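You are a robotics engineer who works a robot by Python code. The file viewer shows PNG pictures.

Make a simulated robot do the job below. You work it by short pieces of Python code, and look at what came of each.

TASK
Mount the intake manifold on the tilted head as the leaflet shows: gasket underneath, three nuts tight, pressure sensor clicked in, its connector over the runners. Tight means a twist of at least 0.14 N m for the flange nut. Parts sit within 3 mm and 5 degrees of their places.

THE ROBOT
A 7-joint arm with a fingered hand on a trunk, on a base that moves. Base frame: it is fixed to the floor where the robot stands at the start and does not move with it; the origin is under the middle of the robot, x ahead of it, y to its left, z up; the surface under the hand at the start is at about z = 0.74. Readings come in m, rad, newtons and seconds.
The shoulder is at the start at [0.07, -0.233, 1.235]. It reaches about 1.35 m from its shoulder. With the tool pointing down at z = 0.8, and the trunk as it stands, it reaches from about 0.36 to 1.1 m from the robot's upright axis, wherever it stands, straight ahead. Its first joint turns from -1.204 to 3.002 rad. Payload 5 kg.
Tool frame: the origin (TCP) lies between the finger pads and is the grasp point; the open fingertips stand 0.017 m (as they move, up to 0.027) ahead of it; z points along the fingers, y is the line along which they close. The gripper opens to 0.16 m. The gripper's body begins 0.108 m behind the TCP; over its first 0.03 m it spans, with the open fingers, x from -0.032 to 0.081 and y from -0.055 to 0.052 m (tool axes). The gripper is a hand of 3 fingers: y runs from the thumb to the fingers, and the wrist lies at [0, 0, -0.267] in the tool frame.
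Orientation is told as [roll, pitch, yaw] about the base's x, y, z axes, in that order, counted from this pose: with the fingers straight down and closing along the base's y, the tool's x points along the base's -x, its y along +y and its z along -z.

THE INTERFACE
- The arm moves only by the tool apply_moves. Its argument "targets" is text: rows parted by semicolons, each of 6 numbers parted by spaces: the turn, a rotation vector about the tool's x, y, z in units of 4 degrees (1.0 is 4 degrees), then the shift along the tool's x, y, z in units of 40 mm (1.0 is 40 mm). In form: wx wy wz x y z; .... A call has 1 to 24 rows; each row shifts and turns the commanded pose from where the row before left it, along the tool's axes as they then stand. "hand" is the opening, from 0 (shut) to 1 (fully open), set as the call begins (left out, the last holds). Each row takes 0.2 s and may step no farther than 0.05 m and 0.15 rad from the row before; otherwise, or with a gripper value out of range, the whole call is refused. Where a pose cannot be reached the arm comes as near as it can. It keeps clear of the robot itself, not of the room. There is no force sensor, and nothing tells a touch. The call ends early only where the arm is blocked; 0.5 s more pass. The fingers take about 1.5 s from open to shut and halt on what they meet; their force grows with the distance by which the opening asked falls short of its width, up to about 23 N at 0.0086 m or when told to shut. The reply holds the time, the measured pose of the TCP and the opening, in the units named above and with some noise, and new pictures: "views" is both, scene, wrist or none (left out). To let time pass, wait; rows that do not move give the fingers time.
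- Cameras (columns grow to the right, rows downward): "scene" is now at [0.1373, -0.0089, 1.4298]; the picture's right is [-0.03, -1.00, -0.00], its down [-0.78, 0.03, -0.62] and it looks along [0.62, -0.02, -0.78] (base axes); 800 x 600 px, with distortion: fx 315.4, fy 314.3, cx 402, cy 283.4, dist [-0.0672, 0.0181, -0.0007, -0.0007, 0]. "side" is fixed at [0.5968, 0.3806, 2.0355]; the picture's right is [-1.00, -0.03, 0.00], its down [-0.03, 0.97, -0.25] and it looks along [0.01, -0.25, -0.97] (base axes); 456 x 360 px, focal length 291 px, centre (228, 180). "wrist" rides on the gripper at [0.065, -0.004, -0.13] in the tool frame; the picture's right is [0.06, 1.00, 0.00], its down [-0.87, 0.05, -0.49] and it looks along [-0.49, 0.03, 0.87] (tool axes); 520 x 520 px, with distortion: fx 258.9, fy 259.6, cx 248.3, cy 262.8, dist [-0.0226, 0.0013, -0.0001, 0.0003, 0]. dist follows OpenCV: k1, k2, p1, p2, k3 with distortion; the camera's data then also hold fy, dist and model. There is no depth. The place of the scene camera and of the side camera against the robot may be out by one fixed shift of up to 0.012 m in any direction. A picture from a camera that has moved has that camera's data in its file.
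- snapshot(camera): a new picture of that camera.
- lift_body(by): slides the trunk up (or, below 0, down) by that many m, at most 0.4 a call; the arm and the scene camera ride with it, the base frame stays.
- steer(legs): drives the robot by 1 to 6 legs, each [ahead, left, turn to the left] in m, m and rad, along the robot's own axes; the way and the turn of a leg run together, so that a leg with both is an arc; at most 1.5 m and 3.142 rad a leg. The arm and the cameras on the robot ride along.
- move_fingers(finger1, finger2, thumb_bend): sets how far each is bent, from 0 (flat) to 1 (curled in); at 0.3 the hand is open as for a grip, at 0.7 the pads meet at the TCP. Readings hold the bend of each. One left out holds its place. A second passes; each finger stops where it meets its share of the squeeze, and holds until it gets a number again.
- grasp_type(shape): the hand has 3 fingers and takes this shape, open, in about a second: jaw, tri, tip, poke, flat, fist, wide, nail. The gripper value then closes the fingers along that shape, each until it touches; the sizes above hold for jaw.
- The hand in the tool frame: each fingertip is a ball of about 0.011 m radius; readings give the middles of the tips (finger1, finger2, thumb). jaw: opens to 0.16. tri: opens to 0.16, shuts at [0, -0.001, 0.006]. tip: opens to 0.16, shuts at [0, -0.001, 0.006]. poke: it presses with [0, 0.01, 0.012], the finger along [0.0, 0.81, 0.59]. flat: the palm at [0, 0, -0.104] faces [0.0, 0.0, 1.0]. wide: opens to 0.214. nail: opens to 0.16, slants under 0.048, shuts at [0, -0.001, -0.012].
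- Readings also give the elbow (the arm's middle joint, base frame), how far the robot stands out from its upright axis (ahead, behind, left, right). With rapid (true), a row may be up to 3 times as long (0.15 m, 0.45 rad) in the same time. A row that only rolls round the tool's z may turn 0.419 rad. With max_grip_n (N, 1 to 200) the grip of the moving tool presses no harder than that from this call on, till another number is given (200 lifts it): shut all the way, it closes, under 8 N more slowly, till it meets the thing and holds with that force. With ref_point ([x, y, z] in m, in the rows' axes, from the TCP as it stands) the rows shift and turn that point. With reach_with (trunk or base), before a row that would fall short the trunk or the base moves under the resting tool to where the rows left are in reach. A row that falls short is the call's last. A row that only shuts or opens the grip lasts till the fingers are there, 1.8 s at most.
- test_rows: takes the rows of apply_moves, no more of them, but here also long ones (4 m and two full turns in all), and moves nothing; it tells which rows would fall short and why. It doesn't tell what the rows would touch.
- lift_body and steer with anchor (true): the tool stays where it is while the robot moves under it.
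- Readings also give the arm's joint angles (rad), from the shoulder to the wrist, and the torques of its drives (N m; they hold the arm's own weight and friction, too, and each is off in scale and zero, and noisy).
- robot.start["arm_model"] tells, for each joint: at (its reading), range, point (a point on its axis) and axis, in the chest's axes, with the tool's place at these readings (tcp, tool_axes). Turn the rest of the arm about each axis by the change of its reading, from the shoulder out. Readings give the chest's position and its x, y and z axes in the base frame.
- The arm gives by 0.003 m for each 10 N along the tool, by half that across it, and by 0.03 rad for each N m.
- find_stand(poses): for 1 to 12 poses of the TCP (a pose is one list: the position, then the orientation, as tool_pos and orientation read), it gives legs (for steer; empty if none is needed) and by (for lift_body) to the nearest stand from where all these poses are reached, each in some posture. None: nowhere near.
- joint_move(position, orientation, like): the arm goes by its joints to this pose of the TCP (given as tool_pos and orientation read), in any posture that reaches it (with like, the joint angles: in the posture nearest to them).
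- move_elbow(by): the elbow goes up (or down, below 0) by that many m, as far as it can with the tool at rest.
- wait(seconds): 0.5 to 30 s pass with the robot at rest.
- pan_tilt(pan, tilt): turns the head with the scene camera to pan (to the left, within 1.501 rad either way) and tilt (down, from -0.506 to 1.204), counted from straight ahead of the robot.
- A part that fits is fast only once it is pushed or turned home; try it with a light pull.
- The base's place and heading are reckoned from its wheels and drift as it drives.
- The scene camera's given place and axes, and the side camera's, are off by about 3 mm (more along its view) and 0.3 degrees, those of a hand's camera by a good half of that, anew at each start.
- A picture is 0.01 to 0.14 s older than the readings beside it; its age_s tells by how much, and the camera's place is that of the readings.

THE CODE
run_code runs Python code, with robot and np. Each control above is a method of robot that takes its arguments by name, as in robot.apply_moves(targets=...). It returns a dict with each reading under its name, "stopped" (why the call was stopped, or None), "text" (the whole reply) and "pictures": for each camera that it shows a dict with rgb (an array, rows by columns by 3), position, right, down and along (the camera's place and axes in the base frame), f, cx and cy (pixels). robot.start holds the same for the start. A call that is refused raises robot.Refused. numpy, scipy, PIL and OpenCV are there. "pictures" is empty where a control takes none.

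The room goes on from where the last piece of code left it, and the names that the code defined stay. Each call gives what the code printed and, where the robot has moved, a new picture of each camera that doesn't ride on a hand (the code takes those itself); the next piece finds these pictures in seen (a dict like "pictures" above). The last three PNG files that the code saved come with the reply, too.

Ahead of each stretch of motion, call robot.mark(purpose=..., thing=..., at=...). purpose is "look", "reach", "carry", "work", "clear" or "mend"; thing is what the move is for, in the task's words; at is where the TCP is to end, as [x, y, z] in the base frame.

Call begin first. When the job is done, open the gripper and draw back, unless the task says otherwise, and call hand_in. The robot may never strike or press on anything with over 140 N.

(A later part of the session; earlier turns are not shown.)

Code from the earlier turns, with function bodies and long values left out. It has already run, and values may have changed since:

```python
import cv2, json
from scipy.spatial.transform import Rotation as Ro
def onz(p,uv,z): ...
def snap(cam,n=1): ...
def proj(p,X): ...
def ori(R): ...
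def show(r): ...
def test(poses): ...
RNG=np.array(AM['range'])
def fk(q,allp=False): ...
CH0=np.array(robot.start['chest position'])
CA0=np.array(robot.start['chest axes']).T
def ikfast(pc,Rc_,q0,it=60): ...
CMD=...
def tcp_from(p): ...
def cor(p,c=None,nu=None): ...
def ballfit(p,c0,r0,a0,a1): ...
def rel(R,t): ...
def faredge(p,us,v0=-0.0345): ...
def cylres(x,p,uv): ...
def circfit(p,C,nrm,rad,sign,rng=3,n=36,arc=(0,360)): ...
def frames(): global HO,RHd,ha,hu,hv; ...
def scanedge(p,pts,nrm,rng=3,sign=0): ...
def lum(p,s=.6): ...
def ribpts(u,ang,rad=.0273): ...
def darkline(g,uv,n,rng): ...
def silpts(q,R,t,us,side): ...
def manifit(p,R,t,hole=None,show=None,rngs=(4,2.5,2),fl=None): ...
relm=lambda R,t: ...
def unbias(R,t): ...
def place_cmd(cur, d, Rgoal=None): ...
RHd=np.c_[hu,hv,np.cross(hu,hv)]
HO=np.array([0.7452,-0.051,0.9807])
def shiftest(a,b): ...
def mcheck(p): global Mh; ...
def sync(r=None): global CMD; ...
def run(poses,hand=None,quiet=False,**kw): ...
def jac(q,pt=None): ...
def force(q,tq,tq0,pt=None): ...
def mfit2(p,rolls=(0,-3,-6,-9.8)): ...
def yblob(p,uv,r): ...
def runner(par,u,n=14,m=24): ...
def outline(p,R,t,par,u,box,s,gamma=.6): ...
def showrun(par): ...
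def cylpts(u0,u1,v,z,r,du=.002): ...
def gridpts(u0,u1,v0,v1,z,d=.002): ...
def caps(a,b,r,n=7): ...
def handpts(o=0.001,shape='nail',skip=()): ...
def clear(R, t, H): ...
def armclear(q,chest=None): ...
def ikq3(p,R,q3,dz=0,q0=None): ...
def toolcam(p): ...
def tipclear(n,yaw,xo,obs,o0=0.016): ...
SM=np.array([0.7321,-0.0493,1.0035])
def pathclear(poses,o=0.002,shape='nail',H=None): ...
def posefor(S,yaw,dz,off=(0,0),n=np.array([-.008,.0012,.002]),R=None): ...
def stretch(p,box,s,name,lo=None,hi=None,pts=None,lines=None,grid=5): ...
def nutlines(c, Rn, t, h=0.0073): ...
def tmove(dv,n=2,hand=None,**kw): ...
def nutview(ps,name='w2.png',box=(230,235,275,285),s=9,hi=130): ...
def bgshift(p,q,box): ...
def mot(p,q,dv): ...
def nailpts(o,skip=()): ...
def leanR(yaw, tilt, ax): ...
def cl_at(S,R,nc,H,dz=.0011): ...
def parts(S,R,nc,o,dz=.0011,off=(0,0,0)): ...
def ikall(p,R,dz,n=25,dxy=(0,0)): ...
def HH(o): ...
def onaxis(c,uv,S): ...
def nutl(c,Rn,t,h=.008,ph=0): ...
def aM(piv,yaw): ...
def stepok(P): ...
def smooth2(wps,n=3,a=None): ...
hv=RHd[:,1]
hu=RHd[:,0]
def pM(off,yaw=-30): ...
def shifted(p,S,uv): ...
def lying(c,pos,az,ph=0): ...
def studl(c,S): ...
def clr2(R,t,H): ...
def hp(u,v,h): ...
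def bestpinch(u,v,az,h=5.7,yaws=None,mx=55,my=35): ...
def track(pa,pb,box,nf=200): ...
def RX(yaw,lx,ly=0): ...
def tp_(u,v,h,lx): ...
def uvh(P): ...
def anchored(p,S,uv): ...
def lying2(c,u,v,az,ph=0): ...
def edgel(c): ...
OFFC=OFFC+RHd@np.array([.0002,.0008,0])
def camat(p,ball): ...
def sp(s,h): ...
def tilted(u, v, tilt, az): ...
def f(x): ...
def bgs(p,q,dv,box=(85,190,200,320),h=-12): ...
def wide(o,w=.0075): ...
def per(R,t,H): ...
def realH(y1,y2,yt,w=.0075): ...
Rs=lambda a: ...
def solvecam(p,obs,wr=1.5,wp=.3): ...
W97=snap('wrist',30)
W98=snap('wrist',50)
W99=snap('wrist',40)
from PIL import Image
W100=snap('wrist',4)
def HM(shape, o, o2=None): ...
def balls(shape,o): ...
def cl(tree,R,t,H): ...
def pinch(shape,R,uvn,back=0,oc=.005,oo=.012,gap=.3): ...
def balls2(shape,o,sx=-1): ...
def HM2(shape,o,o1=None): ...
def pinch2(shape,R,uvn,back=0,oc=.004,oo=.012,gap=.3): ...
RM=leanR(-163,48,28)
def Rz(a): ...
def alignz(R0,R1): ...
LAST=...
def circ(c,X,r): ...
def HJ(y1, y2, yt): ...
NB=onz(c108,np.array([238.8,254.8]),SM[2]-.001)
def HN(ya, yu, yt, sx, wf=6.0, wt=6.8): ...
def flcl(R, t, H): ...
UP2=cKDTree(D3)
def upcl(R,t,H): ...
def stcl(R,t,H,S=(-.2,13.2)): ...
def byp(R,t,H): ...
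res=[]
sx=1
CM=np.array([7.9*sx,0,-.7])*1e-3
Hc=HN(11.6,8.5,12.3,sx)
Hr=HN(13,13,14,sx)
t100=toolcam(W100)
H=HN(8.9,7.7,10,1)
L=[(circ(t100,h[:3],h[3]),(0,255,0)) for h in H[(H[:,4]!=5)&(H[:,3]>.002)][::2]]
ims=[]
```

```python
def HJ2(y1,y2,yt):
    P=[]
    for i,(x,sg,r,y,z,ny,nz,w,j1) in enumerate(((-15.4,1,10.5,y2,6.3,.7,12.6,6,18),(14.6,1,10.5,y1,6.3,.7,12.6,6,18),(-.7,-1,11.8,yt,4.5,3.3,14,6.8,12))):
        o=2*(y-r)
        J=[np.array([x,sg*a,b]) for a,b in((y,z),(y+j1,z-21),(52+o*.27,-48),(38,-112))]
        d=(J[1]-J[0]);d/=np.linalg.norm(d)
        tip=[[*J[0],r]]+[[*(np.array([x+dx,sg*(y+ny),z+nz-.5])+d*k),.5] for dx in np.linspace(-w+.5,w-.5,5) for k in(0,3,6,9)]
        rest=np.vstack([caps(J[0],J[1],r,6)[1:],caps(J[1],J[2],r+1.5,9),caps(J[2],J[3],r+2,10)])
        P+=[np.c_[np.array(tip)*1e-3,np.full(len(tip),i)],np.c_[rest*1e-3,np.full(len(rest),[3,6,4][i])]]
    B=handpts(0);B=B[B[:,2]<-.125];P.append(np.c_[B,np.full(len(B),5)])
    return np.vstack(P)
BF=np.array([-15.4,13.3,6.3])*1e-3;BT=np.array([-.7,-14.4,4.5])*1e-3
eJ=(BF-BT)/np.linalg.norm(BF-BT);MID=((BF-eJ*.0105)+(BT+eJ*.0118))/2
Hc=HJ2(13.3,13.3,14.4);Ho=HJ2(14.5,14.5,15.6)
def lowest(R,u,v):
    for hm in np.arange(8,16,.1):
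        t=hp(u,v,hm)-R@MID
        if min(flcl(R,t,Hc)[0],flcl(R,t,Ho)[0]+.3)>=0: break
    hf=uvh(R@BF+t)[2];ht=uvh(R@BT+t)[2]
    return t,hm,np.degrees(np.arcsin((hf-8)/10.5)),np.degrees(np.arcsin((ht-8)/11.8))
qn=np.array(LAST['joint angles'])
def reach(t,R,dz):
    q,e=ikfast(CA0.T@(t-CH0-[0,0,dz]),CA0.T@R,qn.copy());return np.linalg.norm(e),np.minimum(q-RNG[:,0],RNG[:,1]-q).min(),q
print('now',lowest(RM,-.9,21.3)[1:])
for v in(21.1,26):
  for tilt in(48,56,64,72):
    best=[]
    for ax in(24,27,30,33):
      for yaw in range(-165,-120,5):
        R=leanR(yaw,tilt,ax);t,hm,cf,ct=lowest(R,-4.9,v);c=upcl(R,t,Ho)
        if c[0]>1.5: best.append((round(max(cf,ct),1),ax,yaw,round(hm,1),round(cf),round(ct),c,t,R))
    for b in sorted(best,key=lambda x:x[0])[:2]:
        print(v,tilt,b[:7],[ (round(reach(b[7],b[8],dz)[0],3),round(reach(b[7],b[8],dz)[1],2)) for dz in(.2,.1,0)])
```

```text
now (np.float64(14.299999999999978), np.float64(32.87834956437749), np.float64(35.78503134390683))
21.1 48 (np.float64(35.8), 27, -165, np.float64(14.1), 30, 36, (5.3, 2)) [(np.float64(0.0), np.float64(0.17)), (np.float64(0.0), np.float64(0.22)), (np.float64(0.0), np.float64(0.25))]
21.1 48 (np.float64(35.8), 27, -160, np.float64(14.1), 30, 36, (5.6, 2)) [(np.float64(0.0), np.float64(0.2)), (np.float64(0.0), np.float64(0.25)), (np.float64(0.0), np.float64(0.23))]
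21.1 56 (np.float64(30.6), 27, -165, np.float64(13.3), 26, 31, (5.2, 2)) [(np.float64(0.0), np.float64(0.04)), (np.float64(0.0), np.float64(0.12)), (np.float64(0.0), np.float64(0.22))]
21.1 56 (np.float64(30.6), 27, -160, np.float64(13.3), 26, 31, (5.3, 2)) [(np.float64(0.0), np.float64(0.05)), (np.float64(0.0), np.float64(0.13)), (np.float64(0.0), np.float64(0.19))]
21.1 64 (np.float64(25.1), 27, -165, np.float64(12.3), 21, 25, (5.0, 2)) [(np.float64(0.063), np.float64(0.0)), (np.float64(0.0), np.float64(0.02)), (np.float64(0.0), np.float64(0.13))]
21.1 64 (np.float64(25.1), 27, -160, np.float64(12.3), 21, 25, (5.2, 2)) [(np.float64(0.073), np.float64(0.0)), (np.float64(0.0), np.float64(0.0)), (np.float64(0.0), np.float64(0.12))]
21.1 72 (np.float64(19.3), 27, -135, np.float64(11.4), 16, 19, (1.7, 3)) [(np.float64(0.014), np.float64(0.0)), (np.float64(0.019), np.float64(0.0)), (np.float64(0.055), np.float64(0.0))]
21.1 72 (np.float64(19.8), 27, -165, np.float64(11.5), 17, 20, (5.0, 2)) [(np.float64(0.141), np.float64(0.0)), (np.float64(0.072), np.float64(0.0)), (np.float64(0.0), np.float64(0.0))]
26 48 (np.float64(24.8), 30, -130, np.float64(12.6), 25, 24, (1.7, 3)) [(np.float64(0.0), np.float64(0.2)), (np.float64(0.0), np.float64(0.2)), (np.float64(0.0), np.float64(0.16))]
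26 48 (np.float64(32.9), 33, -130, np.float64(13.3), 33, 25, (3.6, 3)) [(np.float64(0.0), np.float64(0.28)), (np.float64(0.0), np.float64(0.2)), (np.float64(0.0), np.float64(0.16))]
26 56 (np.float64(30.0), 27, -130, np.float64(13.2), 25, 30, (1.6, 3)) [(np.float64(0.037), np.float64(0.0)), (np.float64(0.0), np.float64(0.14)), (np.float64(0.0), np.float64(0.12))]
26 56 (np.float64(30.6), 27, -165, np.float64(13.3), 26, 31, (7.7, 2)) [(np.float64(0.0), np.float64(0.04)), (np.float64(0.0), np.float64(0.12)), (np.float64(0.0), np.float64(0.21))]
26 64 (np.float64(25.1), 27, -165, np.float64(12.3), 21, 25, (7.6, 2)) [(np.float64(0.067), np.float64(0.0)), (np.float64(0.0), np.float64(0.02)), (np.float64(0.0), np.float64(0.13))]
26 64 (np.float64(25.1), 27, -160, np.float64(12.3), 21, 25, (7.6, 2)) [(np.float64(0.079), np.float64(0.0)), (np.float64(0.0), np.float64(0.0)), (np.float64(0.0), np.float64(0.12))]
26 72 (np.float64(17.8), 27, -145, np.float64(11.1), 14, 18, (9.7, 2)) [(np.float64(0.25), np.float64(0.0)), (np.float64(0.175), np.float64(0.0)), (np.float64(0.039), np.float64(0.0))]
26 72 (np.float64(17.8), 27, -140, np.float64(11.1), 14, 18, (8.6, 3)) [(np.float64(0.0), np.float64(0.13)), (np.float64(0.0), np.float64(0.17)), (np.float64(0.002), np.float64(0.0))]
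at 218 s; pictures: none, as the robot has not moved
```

```python
for tilt in(66,70,74):
  for yaw in(-163,-157,-151):
    R=leanR(yaw,tilt,27.5);t,hm,cf,ct=lowest(R,-4.9,21.1)
    t2=hp(-.2,13.2,hm+6)-R@MID
    out=[]
    for dz in(.05,0,-.05,-.1,-.15,-.2):
        q=qn.copy()
        for s in np.linspace(.1,1,10):
            Ri=Ro.from_rotvec(Ro.from_matrix(R@RM.T).as_rotvec()*s).as_matrix()@RM
            q,e=ikfast(CA0.T@(t-CH0-[0,0,.2+(dz-.2)*s]),CA0.T@Ri,q)
        out.append((dz,round(float(np.linalg.norm(e)),3),round(float(np.minimum(q-RNG[:,0],RNG[:,1]-q).min()),2)))
    print(tilt,yaw,round(hm,1),round(cf),round(ct),upcl(R,t,Ho),upcl(R,t2,Ho),out,q.round(2))
R70=leanR(-160,70,27.5);t70,hm,cf,ct=lowest(R70,-4.9,21.1)
print(robot.find_stand(poses=[list(t70+OFFC)+list(ori(R70))]))
```

```text
66 -163 12.2 21 23 (5.2, 2) (5.5, 4) [(0.05, 0.0, 0.04), (0, 0.0, 0.1), (-0.05, 0.0, 0.15), (-0.1, 0.0, 0.16), (-0.15, 0.0, 0.16), (-0.2, 0.0, 0.18)] [ 2.62  0.04 -2.25  2.34 -1.25 -0.42 -1.27]
66 -157 12.2 21 23 (5.2, 2) (5.5, 3) [(0.05, 0.0, 0.02), (0, 0.0, 0.09), (-0.05, 0.0, 0.13), (-0.1, 0.0, 0.12), (-0.15, 0.0, 0.12), (-0.2, 0.0, 0.14)] [ 2.59  0.13 -2.22  2.37 -1.23 -0.52 -1.39]
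66 -151 12.2 21 23 (5.4, 2) (2.2, 3) [(0.05, 0.0, 0.02), (0, 0.0, 0.09), (-0.05, 0.0, 0.1), (-0.1, 0.0, 0.09), (-0.15, 0.0, 0.1), (-0.2, 0.0, 0.11)] [ 2.54  0.25 -2.18  2.4  -1.21 -0.61 -1.55]
70 -163 11.6 18 20 (5.2, 2) (5.5, 4) [(0.05, 0.01, 0.0), (0, 0.0, 0.04), (-0.05, 0.0, 0.1), (-0.1, 0.0, 0.14), (-0.15, 0.0, 0.15), (-0.2, 0.0, 0.16)] [ 2.64 -0.04 -2.29  2.36 -1.27 -0.48 -1.17]
70 -157 11.6 18 20 (5.2, 2) (5.8, 3) [(0.05, 0.032, 0.0), (0, 0.0, 0.02), (-0.05, 0.0, 0.09), (-0.1, 0.0, 0.11), (-0.15, 0.0, 0.11), (-0.2, 0.0, 0.12)] [ 2.61  0.06 -2.27  2.39 -1.25 -0.59 -1.28]
70 -151 11.6 18 20 (5.4, 2) (2.8, 3) [(0.05, 0.052, 0.0), (0, 0.0, 0.0), (-0.05, 0.0, 0.08), (-0.1, 0.0, 0.08), (-0.15, 0.0, 0.08), (-0.2, 0.0, 0.09)] [ 2.56  0.18 -2.24  2.42 -1.23 -0.69 -1.44]
74 -163 11.6 18 20 (5.1, 2) (5.5, 4) [(0.05, 0.061, 0.0), (0, 0.022, 0.0), (-0.05, 0.0, 0.02), (-0.1, 0.0, 0.09), (-0.15, 0.0, 0.13), (-0.2, 0.0, 0.14)] [ 2.65 -0.12 -2.33  2.37 -1.3  -0.53 -1.06]
74 -157 11.6 18 20 (5.1, 2) (6.0, 3) [(0.05, 0.081, 0.0), (0, 0.031, 0.0), (-0.05, 0.0, 0.03), (-0.1, 0.0, 0.1), (-0.15, 0.0, 0.09), (-0.2, 0.0, 0.1)] [ 2.62 -0.04 -2.33  2.41 -1.28 -0.65 -1.15]
74 -151 11.6 18 20 (5.4, 2) (3.4, 3) [(0.05, 0.112, 0.0), (0, 0.063, 0.0), (-0.05, 0.001, 0.0), (-0.1, 0.0, 0.07), (-0.15, 0.0, 0.06), (-0.2, 0.0, 0.07)] [ 2.58  0.08 -2.3   2.44 -1.25 -0.77 -1.3 ]
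{'stopped': None, 'text': 'legs: []\nby: 0.0', 'legs': [], 'by': 0.0, 'pictures': {}}
at 218 s; pictures: scene, side
```

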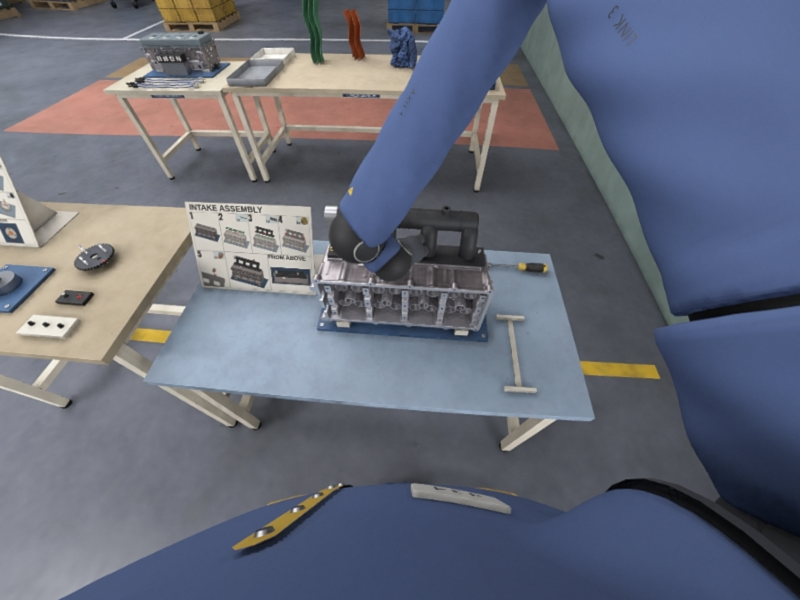

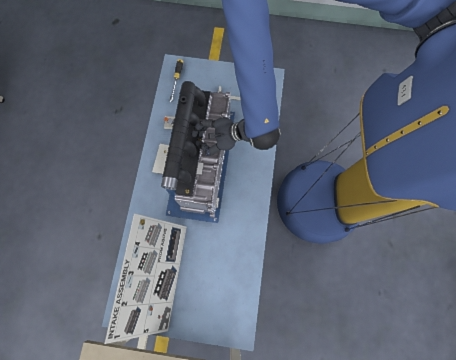

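```python
q=qn.copy()
up=CMD[0]+[0,0,.016]+hv*.012
for dz in np.linspace(.2,-.08,8):
    q,e=ikfast(CA0.T@(up-CH0-[0,0,dz]),CA0.T@RM,q);pts=fk(q,True)[2]@CA0.T+CH0+[0,0,dz]
    print(round(dz,2),q.round(2),pts[3].round(2),pts[4].round(2),round(armclear(q,CH0+[0,0,dz]),3))
R70=leanR(-161,70,27.5)
q,e=ikfast(CA0.T@(t70-CH0-[0,0,-.08]),CA0.T@R70,q);pts=fk(q,True)[2]@CA0.T+CH0+[0,0,-.08];print(q.round(2),pts.round(2),armclear(q,CH0+[0,0,-.08]))
robot.mark(purpose='mend',thing='nut for the middle stud',at=up.tolist())
r=run([(CMD[0]+(up-CMD[0])*s+np.array([0,0,.003*np.sin(np.pi*s)]),RM) for s in(.25,.7,1)])
LAST=robot.lift_body(by=-.28,anchor=True);print(LAST['text']);show(LAST)
```

```text
0.2 [ 1.98 -0.03 -2.4   2.19 -1.27 -0.71 -1.19] [ 0.6  -0.19  1.63] [0.5  0.05 1.29] 0.213
0.16 [ 2.05 -0.01 -2.38  2.23 -1.25 -0.66 -1.21] [ 0.58 -0.2   1.63] [0.5  0.05 1.3 ] 0.213
0.12 [ 2.13  0.01 -2.35  2.26 -1.23 -0.6  -1.23] [ 0.56 -0.21  1.63] [0.49 0.04 1.3 ] 0.213
0.08 [ 2.2   0.04 -2.32  2.28 -1.22 -0.54 -1.27] [ 0.54 -0.23  1.63] [0.49 0.04 1.3 ] 0.213
0.04 [ 2.27  0.07 -2.28  2.29 -1.2  -0.48 -1.31] [ 0.52 -0.24  1.62] [0.48 0.03 1.3 ] 0.212
0.0 [ 2.34  0.1  -2.25  2.3  -1.2  -0.41 -1.35] [ 0.49 -0.26  1.61] [0.48 0.03 1.3 ] 0.212
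-0.04 [ 2.4   0.13 -2.22  2.3  -1.19 -0.34 -1.4 ] [ 0.47 -0.28  1.59] [0.47 0.03 1.29] 0.212
-0.08 [ 2.46  0.17 -2.18  2.29 -1.19 -0.27 -1.45] [ 0.44 -0.3   1.57] [0.47 0.02 1.29] 0.212
[ 2.45 -0.22 -2.43  2.38 -1.33 -0.66 -0.9 ] [[ 0.07 -0.15  1.15]
 [ 0.07 -0.23  1.15]
 [ 0.17 -0.2   1.28]
 [ 0.44 -0.09  1.55]
 [ 0.42  0.06  1.15]
 [ 0.47 -0.    1.11]
 [ 0.53 -0.01  1.09]] 0.14518034001231303
t 219.5 pos [0.7134, -0.0419, 1.0363] ori [  27.39   41.08 -152.41] w 0.0114 stopped None
  err mm [ 2.2 -1.7 -2.3] deg [ 0.13 -0.01  0.22] q [2.002, -0.063, -2.436, 2.197, -1.232, -0.71, -1.161]
  tips [[0.0152, 0.0159, 0.0067], [-0.0145, 0.0161, 0.0061], [0.0002, -0.0181, 0.0047]] tq [45.12, 5.55, 9.14, 0.12, -1.91, -0.57, 0.14]
clock: 224.3
tool_pos: [0.7129, -0.042, 1.0365]
orientation: [0.478, 0.717, -2.66]
width: 0.0114
shape: jaw
bend: [0.67, 0.67, 0.67]
fingertips: [[0.0152, 0.0159, 0.0067], [-0.0145, 0.0161, 0.0061], [0.0002, -0.0181, 0.0047]]
joint angles: [2.442, 0.173, -2.168, 2.297, -1.215, -0.286, -1.435]
joint torques: [36.05, 4.28, 10.19, -7.02, -1.44, -0.99, 0.13]
elbow: [0.4463, -0.2982, 1.5705]
trunk travel left (down, up): [-0.546, 0.394]
robot x, y, heading: [0.0009, 0.0009, 0.001]
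stands out: [0.748, 0.28, 0.28, 0.402]
chest position: [0.0052, -0.0022, 1.1568]
chest axes: [[1.0, 0.0, -0.0037], [0.0, 1.0, 0.0021], [0.0037, -0.0021, 1.0]]
head pan, tilt: [-0.033, 0.899]
t 224.3 pos [0.7129, -0.042, 1.0365] ori [  27.39   41.08 -152.41] w 0.0114 stopped None
  err mm [ 1.7 -1.8 -2.1] deg [ 0.13 -0.01  0.22] q [2.442, 0.173, -2.168, 2.297, -1.215, -0.286, -1.435]
  tips [[0.0152, 0.0159, 0.0067], [-0.0145, 0.0161, 0.0061], [0.0002, -0.0181, 0.0047]] tq [36.05, 4.28, 10.19, -7.02, -1.44, -0.99, 0.13]
at 224 s; pictures: scene, side
```

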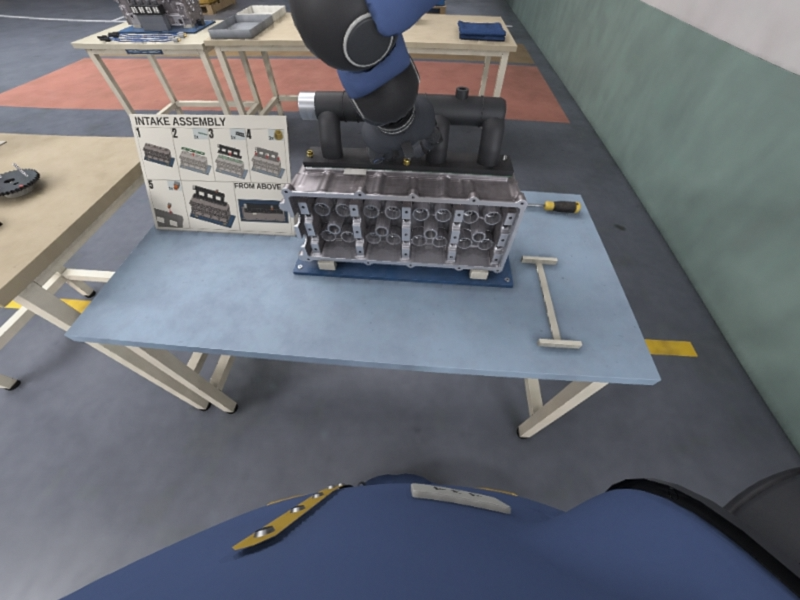

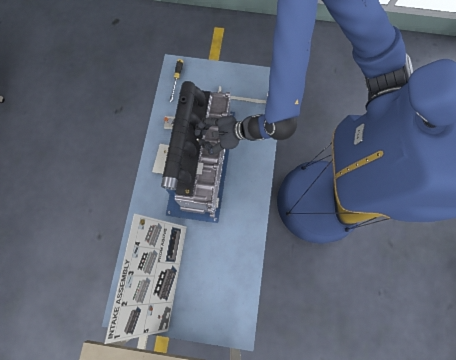

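```python
W109=snap('wrist',4)
print(proj(cor(W109),SM),proj(cor(W109),NB))
stretch(W109,(215,205,285,275),12,'w.png',lo=10,hi=200)
t70,hm70,cf,ct=lowest(R70,-4.9,21.1);print(hm70,cf,ct)
OFF3=np.array([-.0013,.0019,.0024])
hov=t70+OFF3+[0,0,.009]
P=smooth2([(hov,R70)],6)
H=HJ2(16,16,18)
print([(upcl(R,p-OFF3,H),flcl(R,p-OFF3,H),stcl(R,p-OFF3,H,(-4.9,21.1))) for p,R in P])
r=test(P)
if 'every row is in reach' in r['text']:
    robot.mark(purpose='reach',thing='nut for the middle stud',at=hov.tolist())
    r=run(P)
    W110=snap('wrist',4);print(proj(cor(W110),SM),proj(cor(W110),NB))
    stretch(W110,(205,220,290,295),11,'w2.png',lo=10,hi=200)
```

```text
[245.4022 237.5343] [235.5991 245.0653]
11.599999999999987 17.743840104755762 19.814928148506922
[((15.0, 2), (16.0, 2), (15.8, 2)), ((12.2, 2), (14.0, 2), (13.8, 2)), ((9.2, 2), (11.8, 2), (11.2, 2)), ((6.4, 2), (9.7, 2), (9.2, 2)), ((4.3, 2), (8.1, 2), (8.0, 2)), ((3.7, 2), (7.7, 2), (7.8, 2))]
every row is in reach
fingertips at the last pose, as now bent (base frame): [[0.735, -0.049, 1.042], [0.723, -0.061, 1.017], [0.727, -0.024, 1.015]]
t 226.0 pos [0.7226, -0.0398, 1.0257] ori [  51.68   56.72 -131.67] w 0.0114 stopped None
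  err mm [ 1.1 -2.2 -1. ] deg [ 0.22 -0.14  0.2 ] q [2.478, -0.218, -2.416, 2.388, -1.325, -0.648, -0.906]
  tips [[0.0156, 0.017, 0.0068], [-0.0145, 0.0161, 0.0061], [0.0002, -0.0181, 0.0047]] tq [33.24, 13.53, 3.81, -3.27, -2.81, -0.51, 0.02]
[246.2668 260.2304] [237.1239 267.0381]
at 226 s; pictures: scene, side, w.png, w2.png
```

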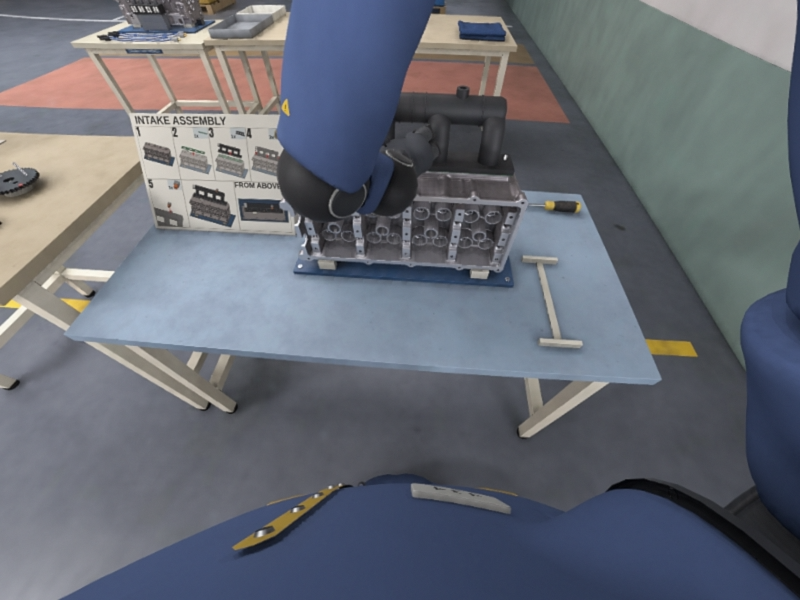

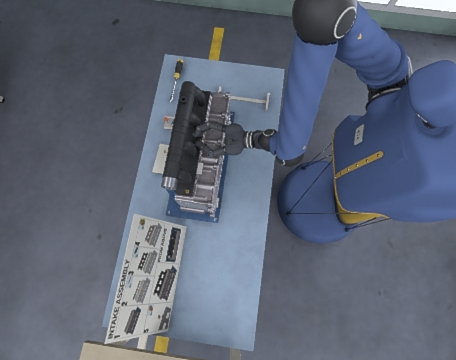

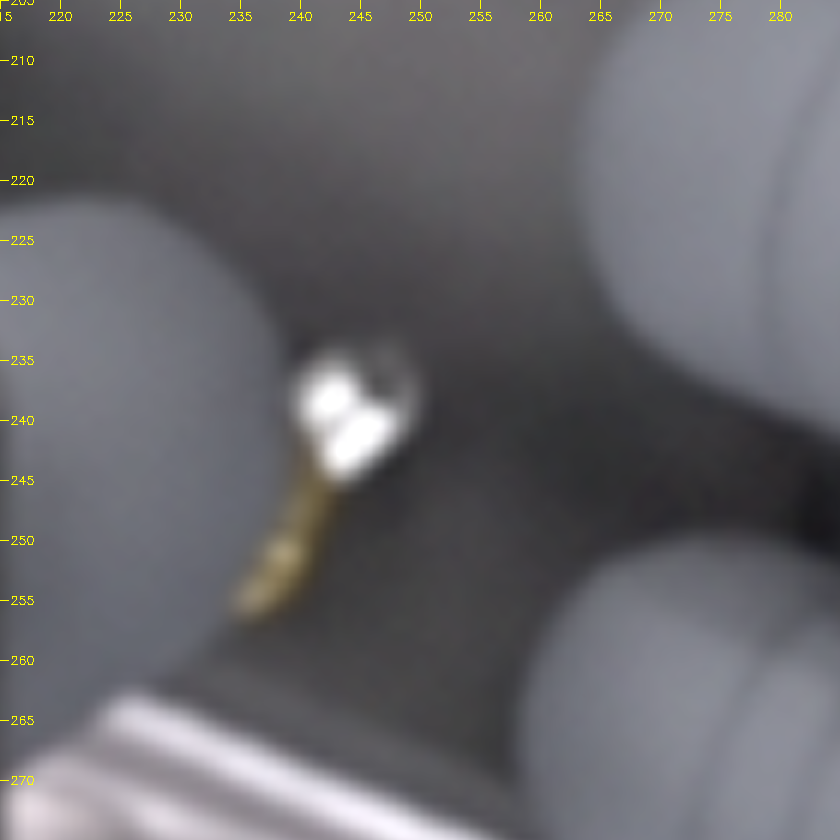

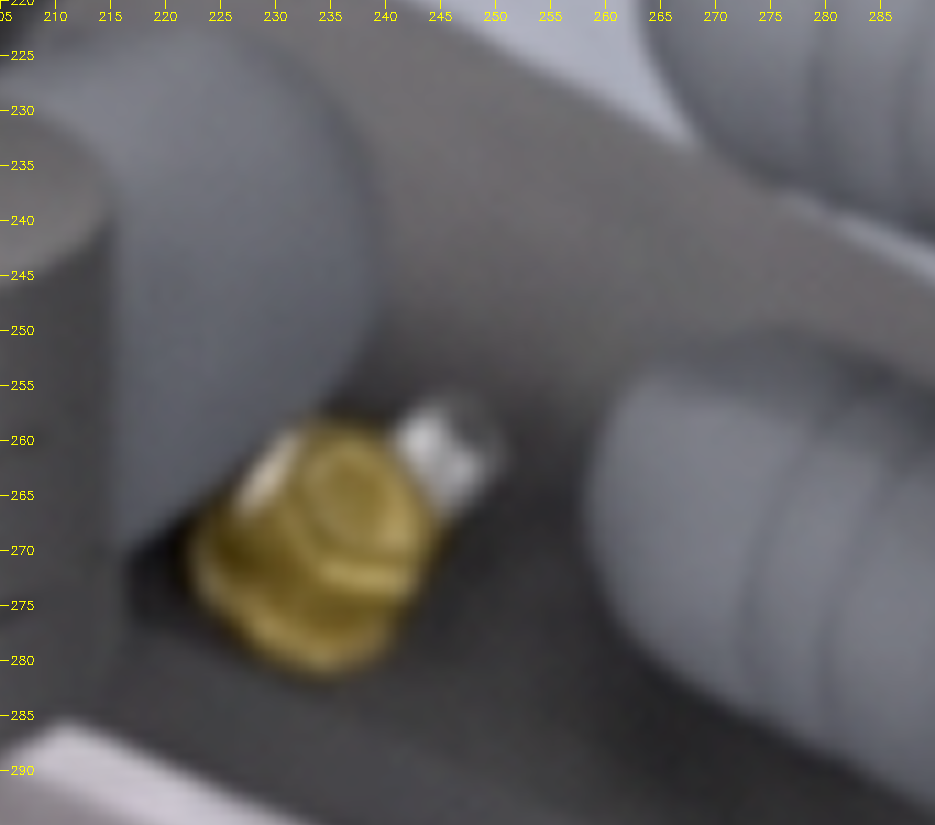

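```python
c110,tp,Rt=anchored(W110,SM,(246.2,260.3))
NB=onz(c110,np.array([237.0,266.0]),SM[2]-.001);print(uvh(NB),'off',((CMD[0]-tp)*1e3).round(1))
a=stretch(W110,(215,250,255,290),20,None,lo=10,hi=200,lines=nutl(c110,np.eye(3),NB-[0,0,.008],ph=35)+studl(c110,SM))
b=stretch(W110,(215,250,255,290),20,None,lo=10,hi=200)
Image.fromarray(np.hstack([a,b])).save('w2.png')
t110=toolcam(W110)
for nm,c0,r0,a0,a1,z in(('thumb',(219,243),21,-80,40,.0045),('f2',(275.5,266.7),17.3,110,250,.0063)):
    o,d,ang,res_,pts=ballfit(W110,c0,r0,a0,a1);X=o+d*(z-o[2])/d[2];print(nm,(X*1e3).round(1),'r',round(np.sin(ang)*np.linalg.norm(X-o)*1e3,1),res_)
print('nut top in tool',(Rt.T@(NB-tp)*1e3).round(1),'MID',MID*1e3)
print('nut rel MID uvh',uvh(NB)-uvh(tp+Rt@MID))
```

```text
[-5.1 20.3  7.6] off [-0.9  2.6  2.2]
thumb [  0.5 -15.4   4.5] r 10.5 0.9308443868905926
f2 [-16.   15.4   6.3] r 8.5 0.866710767555028
nut top in tool [-18.6  -6.3  10.9] MID [-8.3542  0.0232  5.4372]
nut rel MID uvh [ -0.9  -1.1 -13.2]
at 226 s; pictures: w2.png
```

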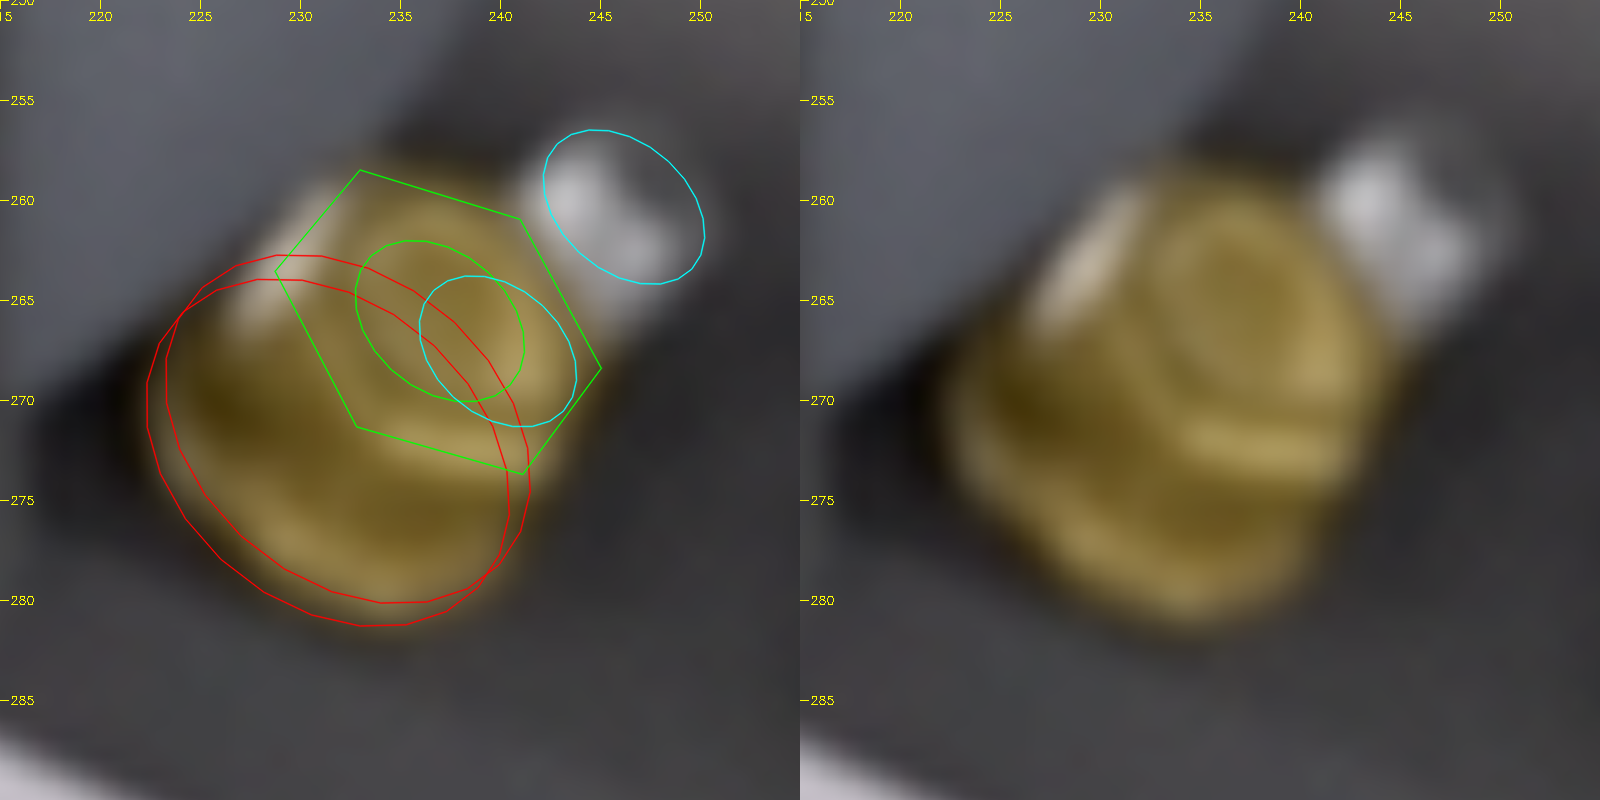

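```python
goal=CMD[0]+hu*(-.0009)+hv*(-.0011)+[0,0,-.0088]
p0=CMD[0].copy();d=goal-p0
r=run([(p0+d*np.array([a,a,b]),R70) for a,b in((.7,.2),(1,.55),(1,.85),(1,1))],hand=.0088/.16,max_grip_n=8)
W111=snap('wrist',4);print(proj(cor(W111),SM),proj(cor(W111),NB),uvh(tcp_from(W111)[0]+tcp_from(W111)[1]@MID))
stretch(W111,(195,215,300,300),10,'w2.png',lo=10,hi=200)
```

```text
t 227.2 pos [0.7237, -0.0381, 1.0158] ori [  51.68   56.72 -131.67] w 0.0074 stopped None
  err mm [ 1.  -1.2 -2.1] deg [ 0.22 -0.14  0.2 ] q [2.461, -0.234, -2.424, 2.381, -1.332, -0.656, -0.887]
  tips [[0.0146, 0.015, 0.0055], [-0.0153, 0.015, 0.0069], [-0.0002, -0.0159, 0.0053]] tq [32.28, 14.47, 2.17, -1.83, -2.11, 0.19, -0.05]
[255.8633 256.425 ] [246.6145 262.2311] [-6.8 19.8 12.2]
at 227 s; pictures: scene, side, w2.png
```

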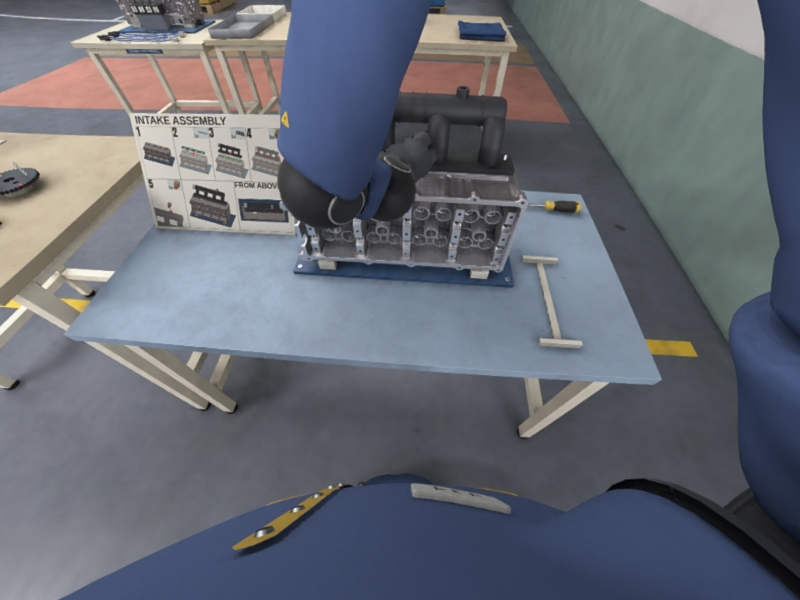

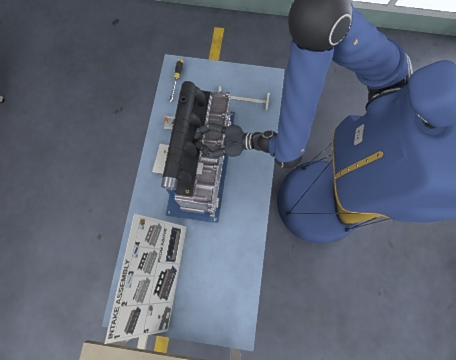

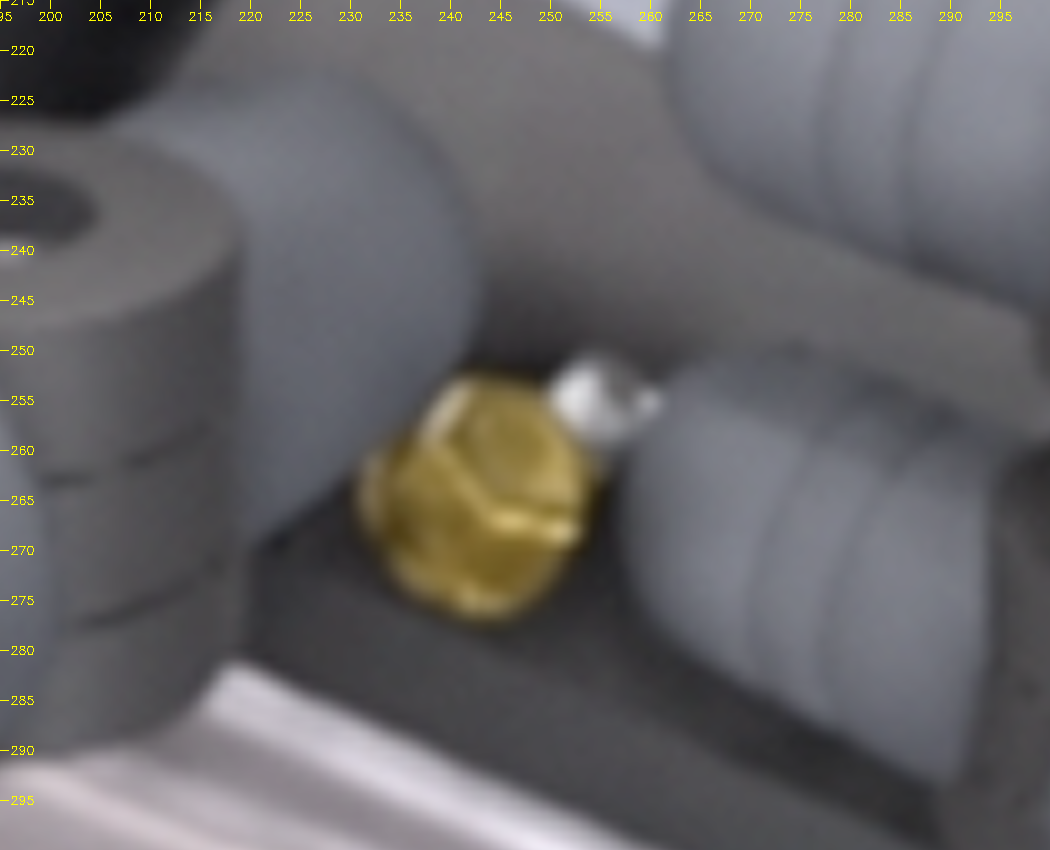

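```python
goal=CMD[0]+[0,0,-.001]
r=run([(goal,R70)]*2)
W112=snap('wrist',4);print(proj(cor(W112),SM),proj(cor(W112),NB),uvh(tcp_from(W112)[0]+tcp_from(W112)[1]@MID))
print(bgshift(W111,W112,(230,250,258,280)),bgshift(W111,W112,(170,295,290,380)),bgshift(W111,W112,(170,225,235,275)),bgshift(W111,W112,(262,255,330,295)))
stretch(W112,(195,215,300,300),10,'w2.png',lo=10,hi=200)
```

```text
t 227.7 pos [0.724, -0.0381, 1.0157] ori [  51.68   56.89 -131.78] w 0.0083 stopped None
  err mm [ 1.3 -1.2 -1.2] deg [ 0.35 -0.26  0.09] q [2.459, -0.232, -2.426, 2.381, -1.332, -0.658, -0.885]
  tips [[0.0146, 0.015, 0.0055], [-0.0148, 0.0154, 0.0061], [-0.0002, -0.0159, 0.0053]] tq [31.19, 14.1, 2.31, -0.76, -1.91, 0.65, -0.01]
[255.8911 256.5974] [246.6188 262.4239] [-6.8 19.5 12. ]
(array([-0.13,  0.22]), 0.973) (array([0.12, 0.2 ]), 0.999) (array([0.05, 0.01]), 0.996) (array([0.56, 0.9 ]), 0.991)
at 228 s; pictures: scene, side, w2.png
```

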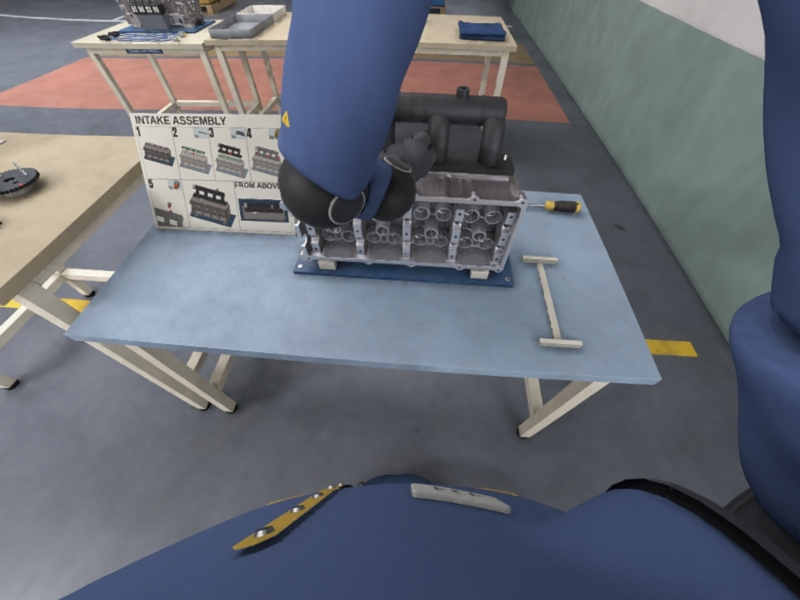

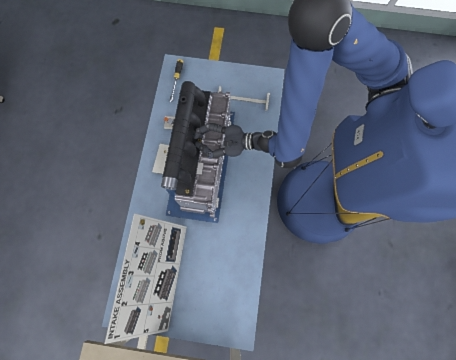

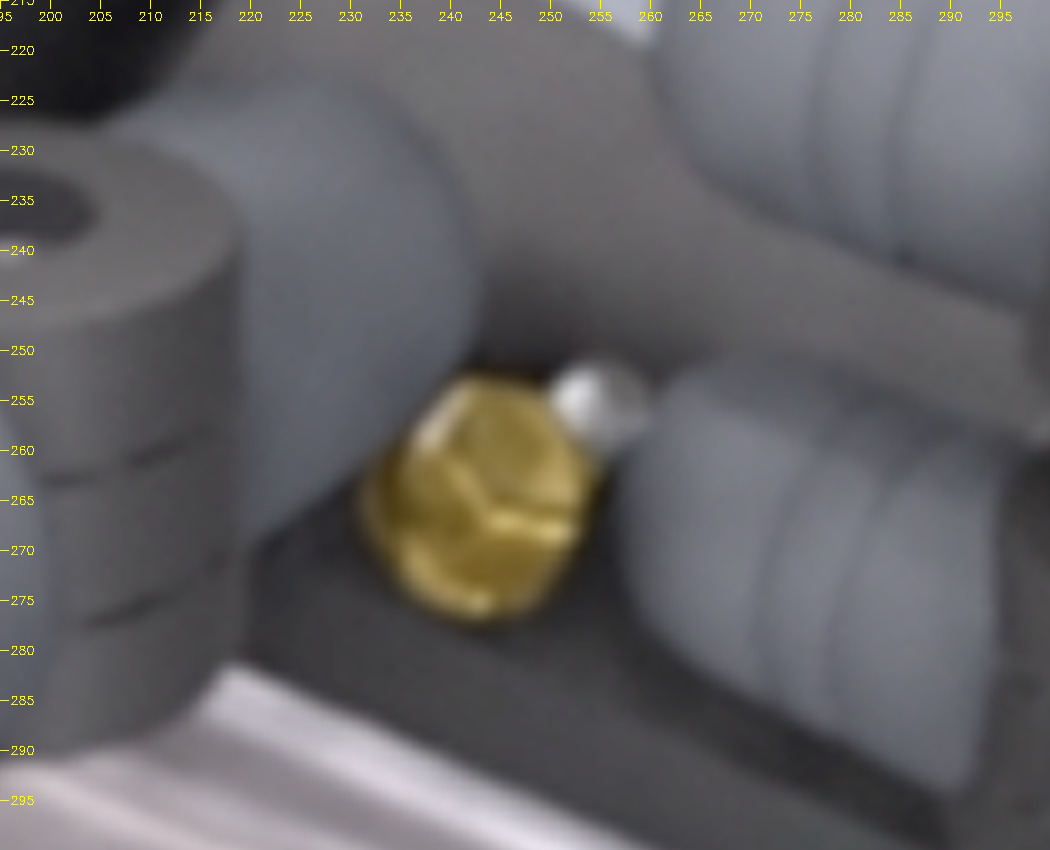

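```python
p0=CMD[0].copy()
robot.mark(purpose='mend',thing='nut for the middle stud',at=(p0+hu*.006+hv*.0022).tolist())
P=[(p0+hu*a*1e-3+hv*b*1e-3+[0,0,c*1e-3],R70) for a,b,c in((.5,0,1.2),(2,.3,1.4),(3.5,1,1.4),(5,1.8,1.4),(6,2.2,1.4))]
r=run(P)
W113=snap('wrist',4);print(proj(cor(W113),SM),uvh(tcp_from(W113)[0]+tcp_from(W113)[1]@MID))
stretch(W113,(195,215,300,300),10,'w2.png',lo=10,hi=200)
```

```text
t 229.0 pos [0.7215, -0.0446, 1.0156] ori [  51.68   56.78 -131.78] w 0.0084 stopped None
  err mm [ 1.7 -2.  -2.7] deg [ 0.26 -0.18  0.09] q [2.461, -0.229, -2.429, 2.393, -1.335, -0.661, -0.878]
  tips [[0.0146, 0.015, 0.0055], [-0.0148, 0.0154, 0.0061], [-0.0002, -0.0159, 0.0053]] tq [33.31, 13.86, 3.12, -2.47, -2.56, -0.13, -0.02]
[249.1025 248.0954] [-1.  23.1 11.5]
at 229 s; pictures: scene, side, w2.png
```

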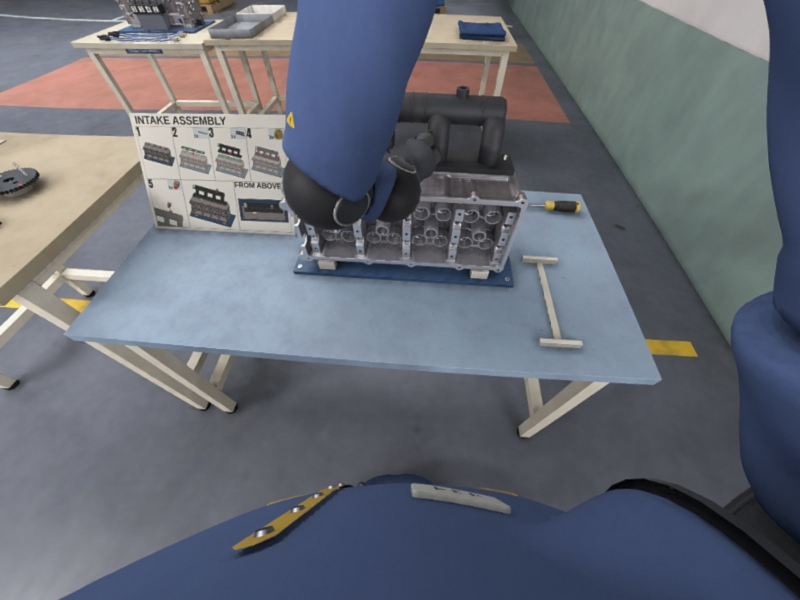

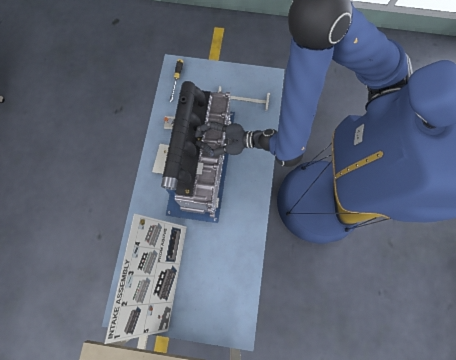

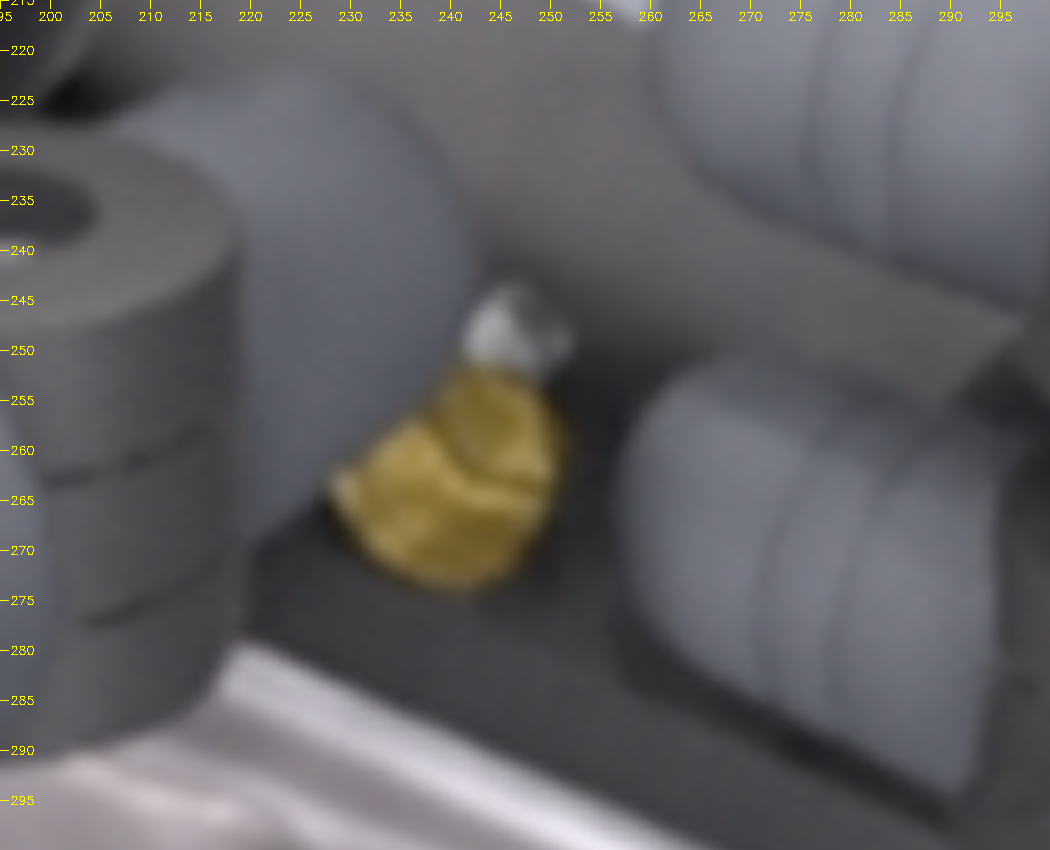

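```python
robot.mark(purpose='reach',thing='nut for the middle stud',at=CMD[0].tolist())
r=run([(CMD[0].copy(),R70)],hand=.002/.16,max_grip_n=4)
W114=snap('wrist',4);print(proj(cor(W114),SM),uvh(tcp_from(W114)[0]+tcp_from(W114)[1]@MID))
stretch(W114,(215,230,285,290),14,'w2.png',lo=10,hi=200)
```

```text
t 229.9 pos [0.7209, -0.0447, 1.0151] ori [  51.62   56.61 -131.67] w 0.0012 stopped None
  err mm [ 1.1 -2.1 -3.2] deg [ 0.16 -0.04  0.25] q [2.461, -0.227, -2.431, 2.393, -1.335, -0.663, -0.88]
  tips [[0.0149, 0.0089, 0.0051], [-0.0151, 0.0122, 0.0066], [0.0, -0.0099, 0.0038]] tq [34.46, 13.5, 3.45, -2.38, -2.6, -0.22, 0.06]
[247.8856 246.5582] [ 0.3 23.2 10.9]
at 230 s; pictures: scene, side, w2.png
```

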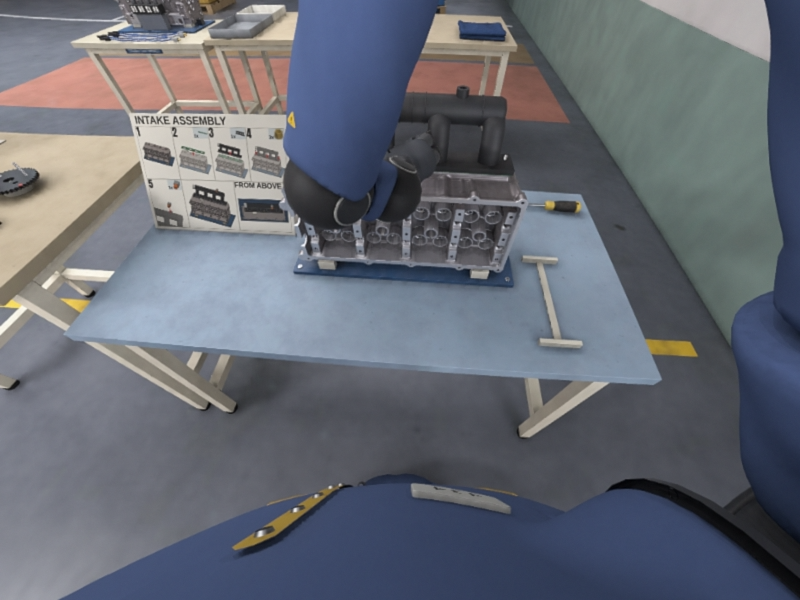

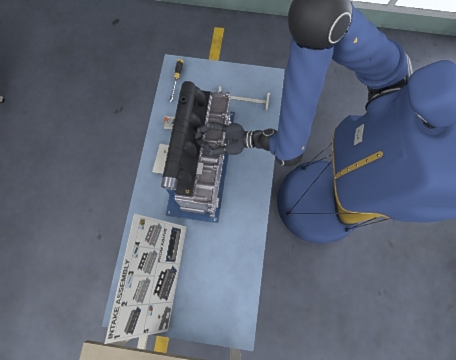

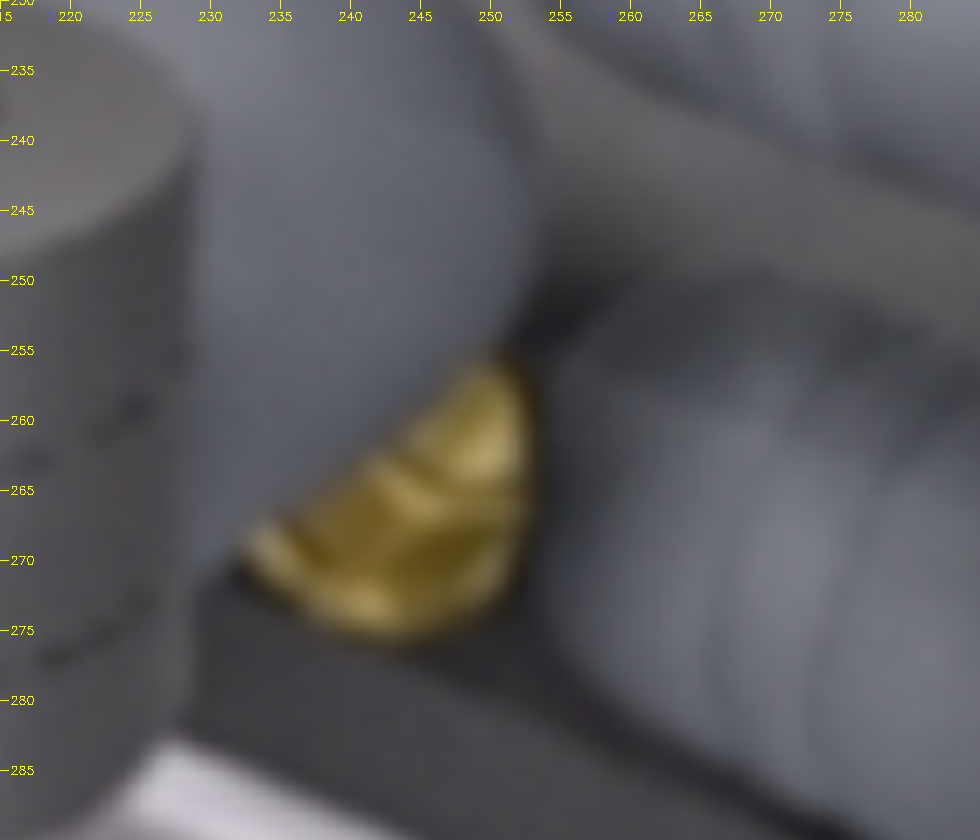

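```python
robot.mark(purpose='carry',thing='nut for the middle stud',at=(CMD[0]+[0,0,.002]).tolist())
r=run([(CMD[0]+[0,0,.0025],R70)])
W115=snap('wrist',4);print(proj(cor(W115),SM),uvh(tcp_from(W115)[0]+tcp_from(W115)[1]@MID))
print(bgshift(W114,W115,(236,262,253,278)),bgshift(W114,W115,(170,295,290,380)))
Image.fromarray(np.hstack([stretch(p,(220,235,275,290),14,None,lo=10,hi=200) for p in(W114,W115)])).save('w2.png')
```

```text
t 230.6 pos [0.7218, -0.0449, 1.0198] ori [  51.62   56.61 -131.67] w 0.0 stopped None
  err mm [ 2.  -2.3 -1. ] deg [ 0.16 -0.04  0.25] q [2.466, -0.222, -2.428, 2.393, -1.333, -0.66, -0.888]
  tips [[0.0149, 0.0089, 0.0051], [-0.0146, 0.0112, 0.0064], [0.0001, -0.0088, 0.004]] tq [34.48, 13.85, 3.58, -3.23, -2.55, -0.45, 0.04]
[244.6806 249.2759] [ 0.9 22.9 14. ]
(array([-3.65,  1.88]), 0.928) (array([-1.61,  1.53]), 0.989)
at 231 s; pictures: scene, side, w2.png
```

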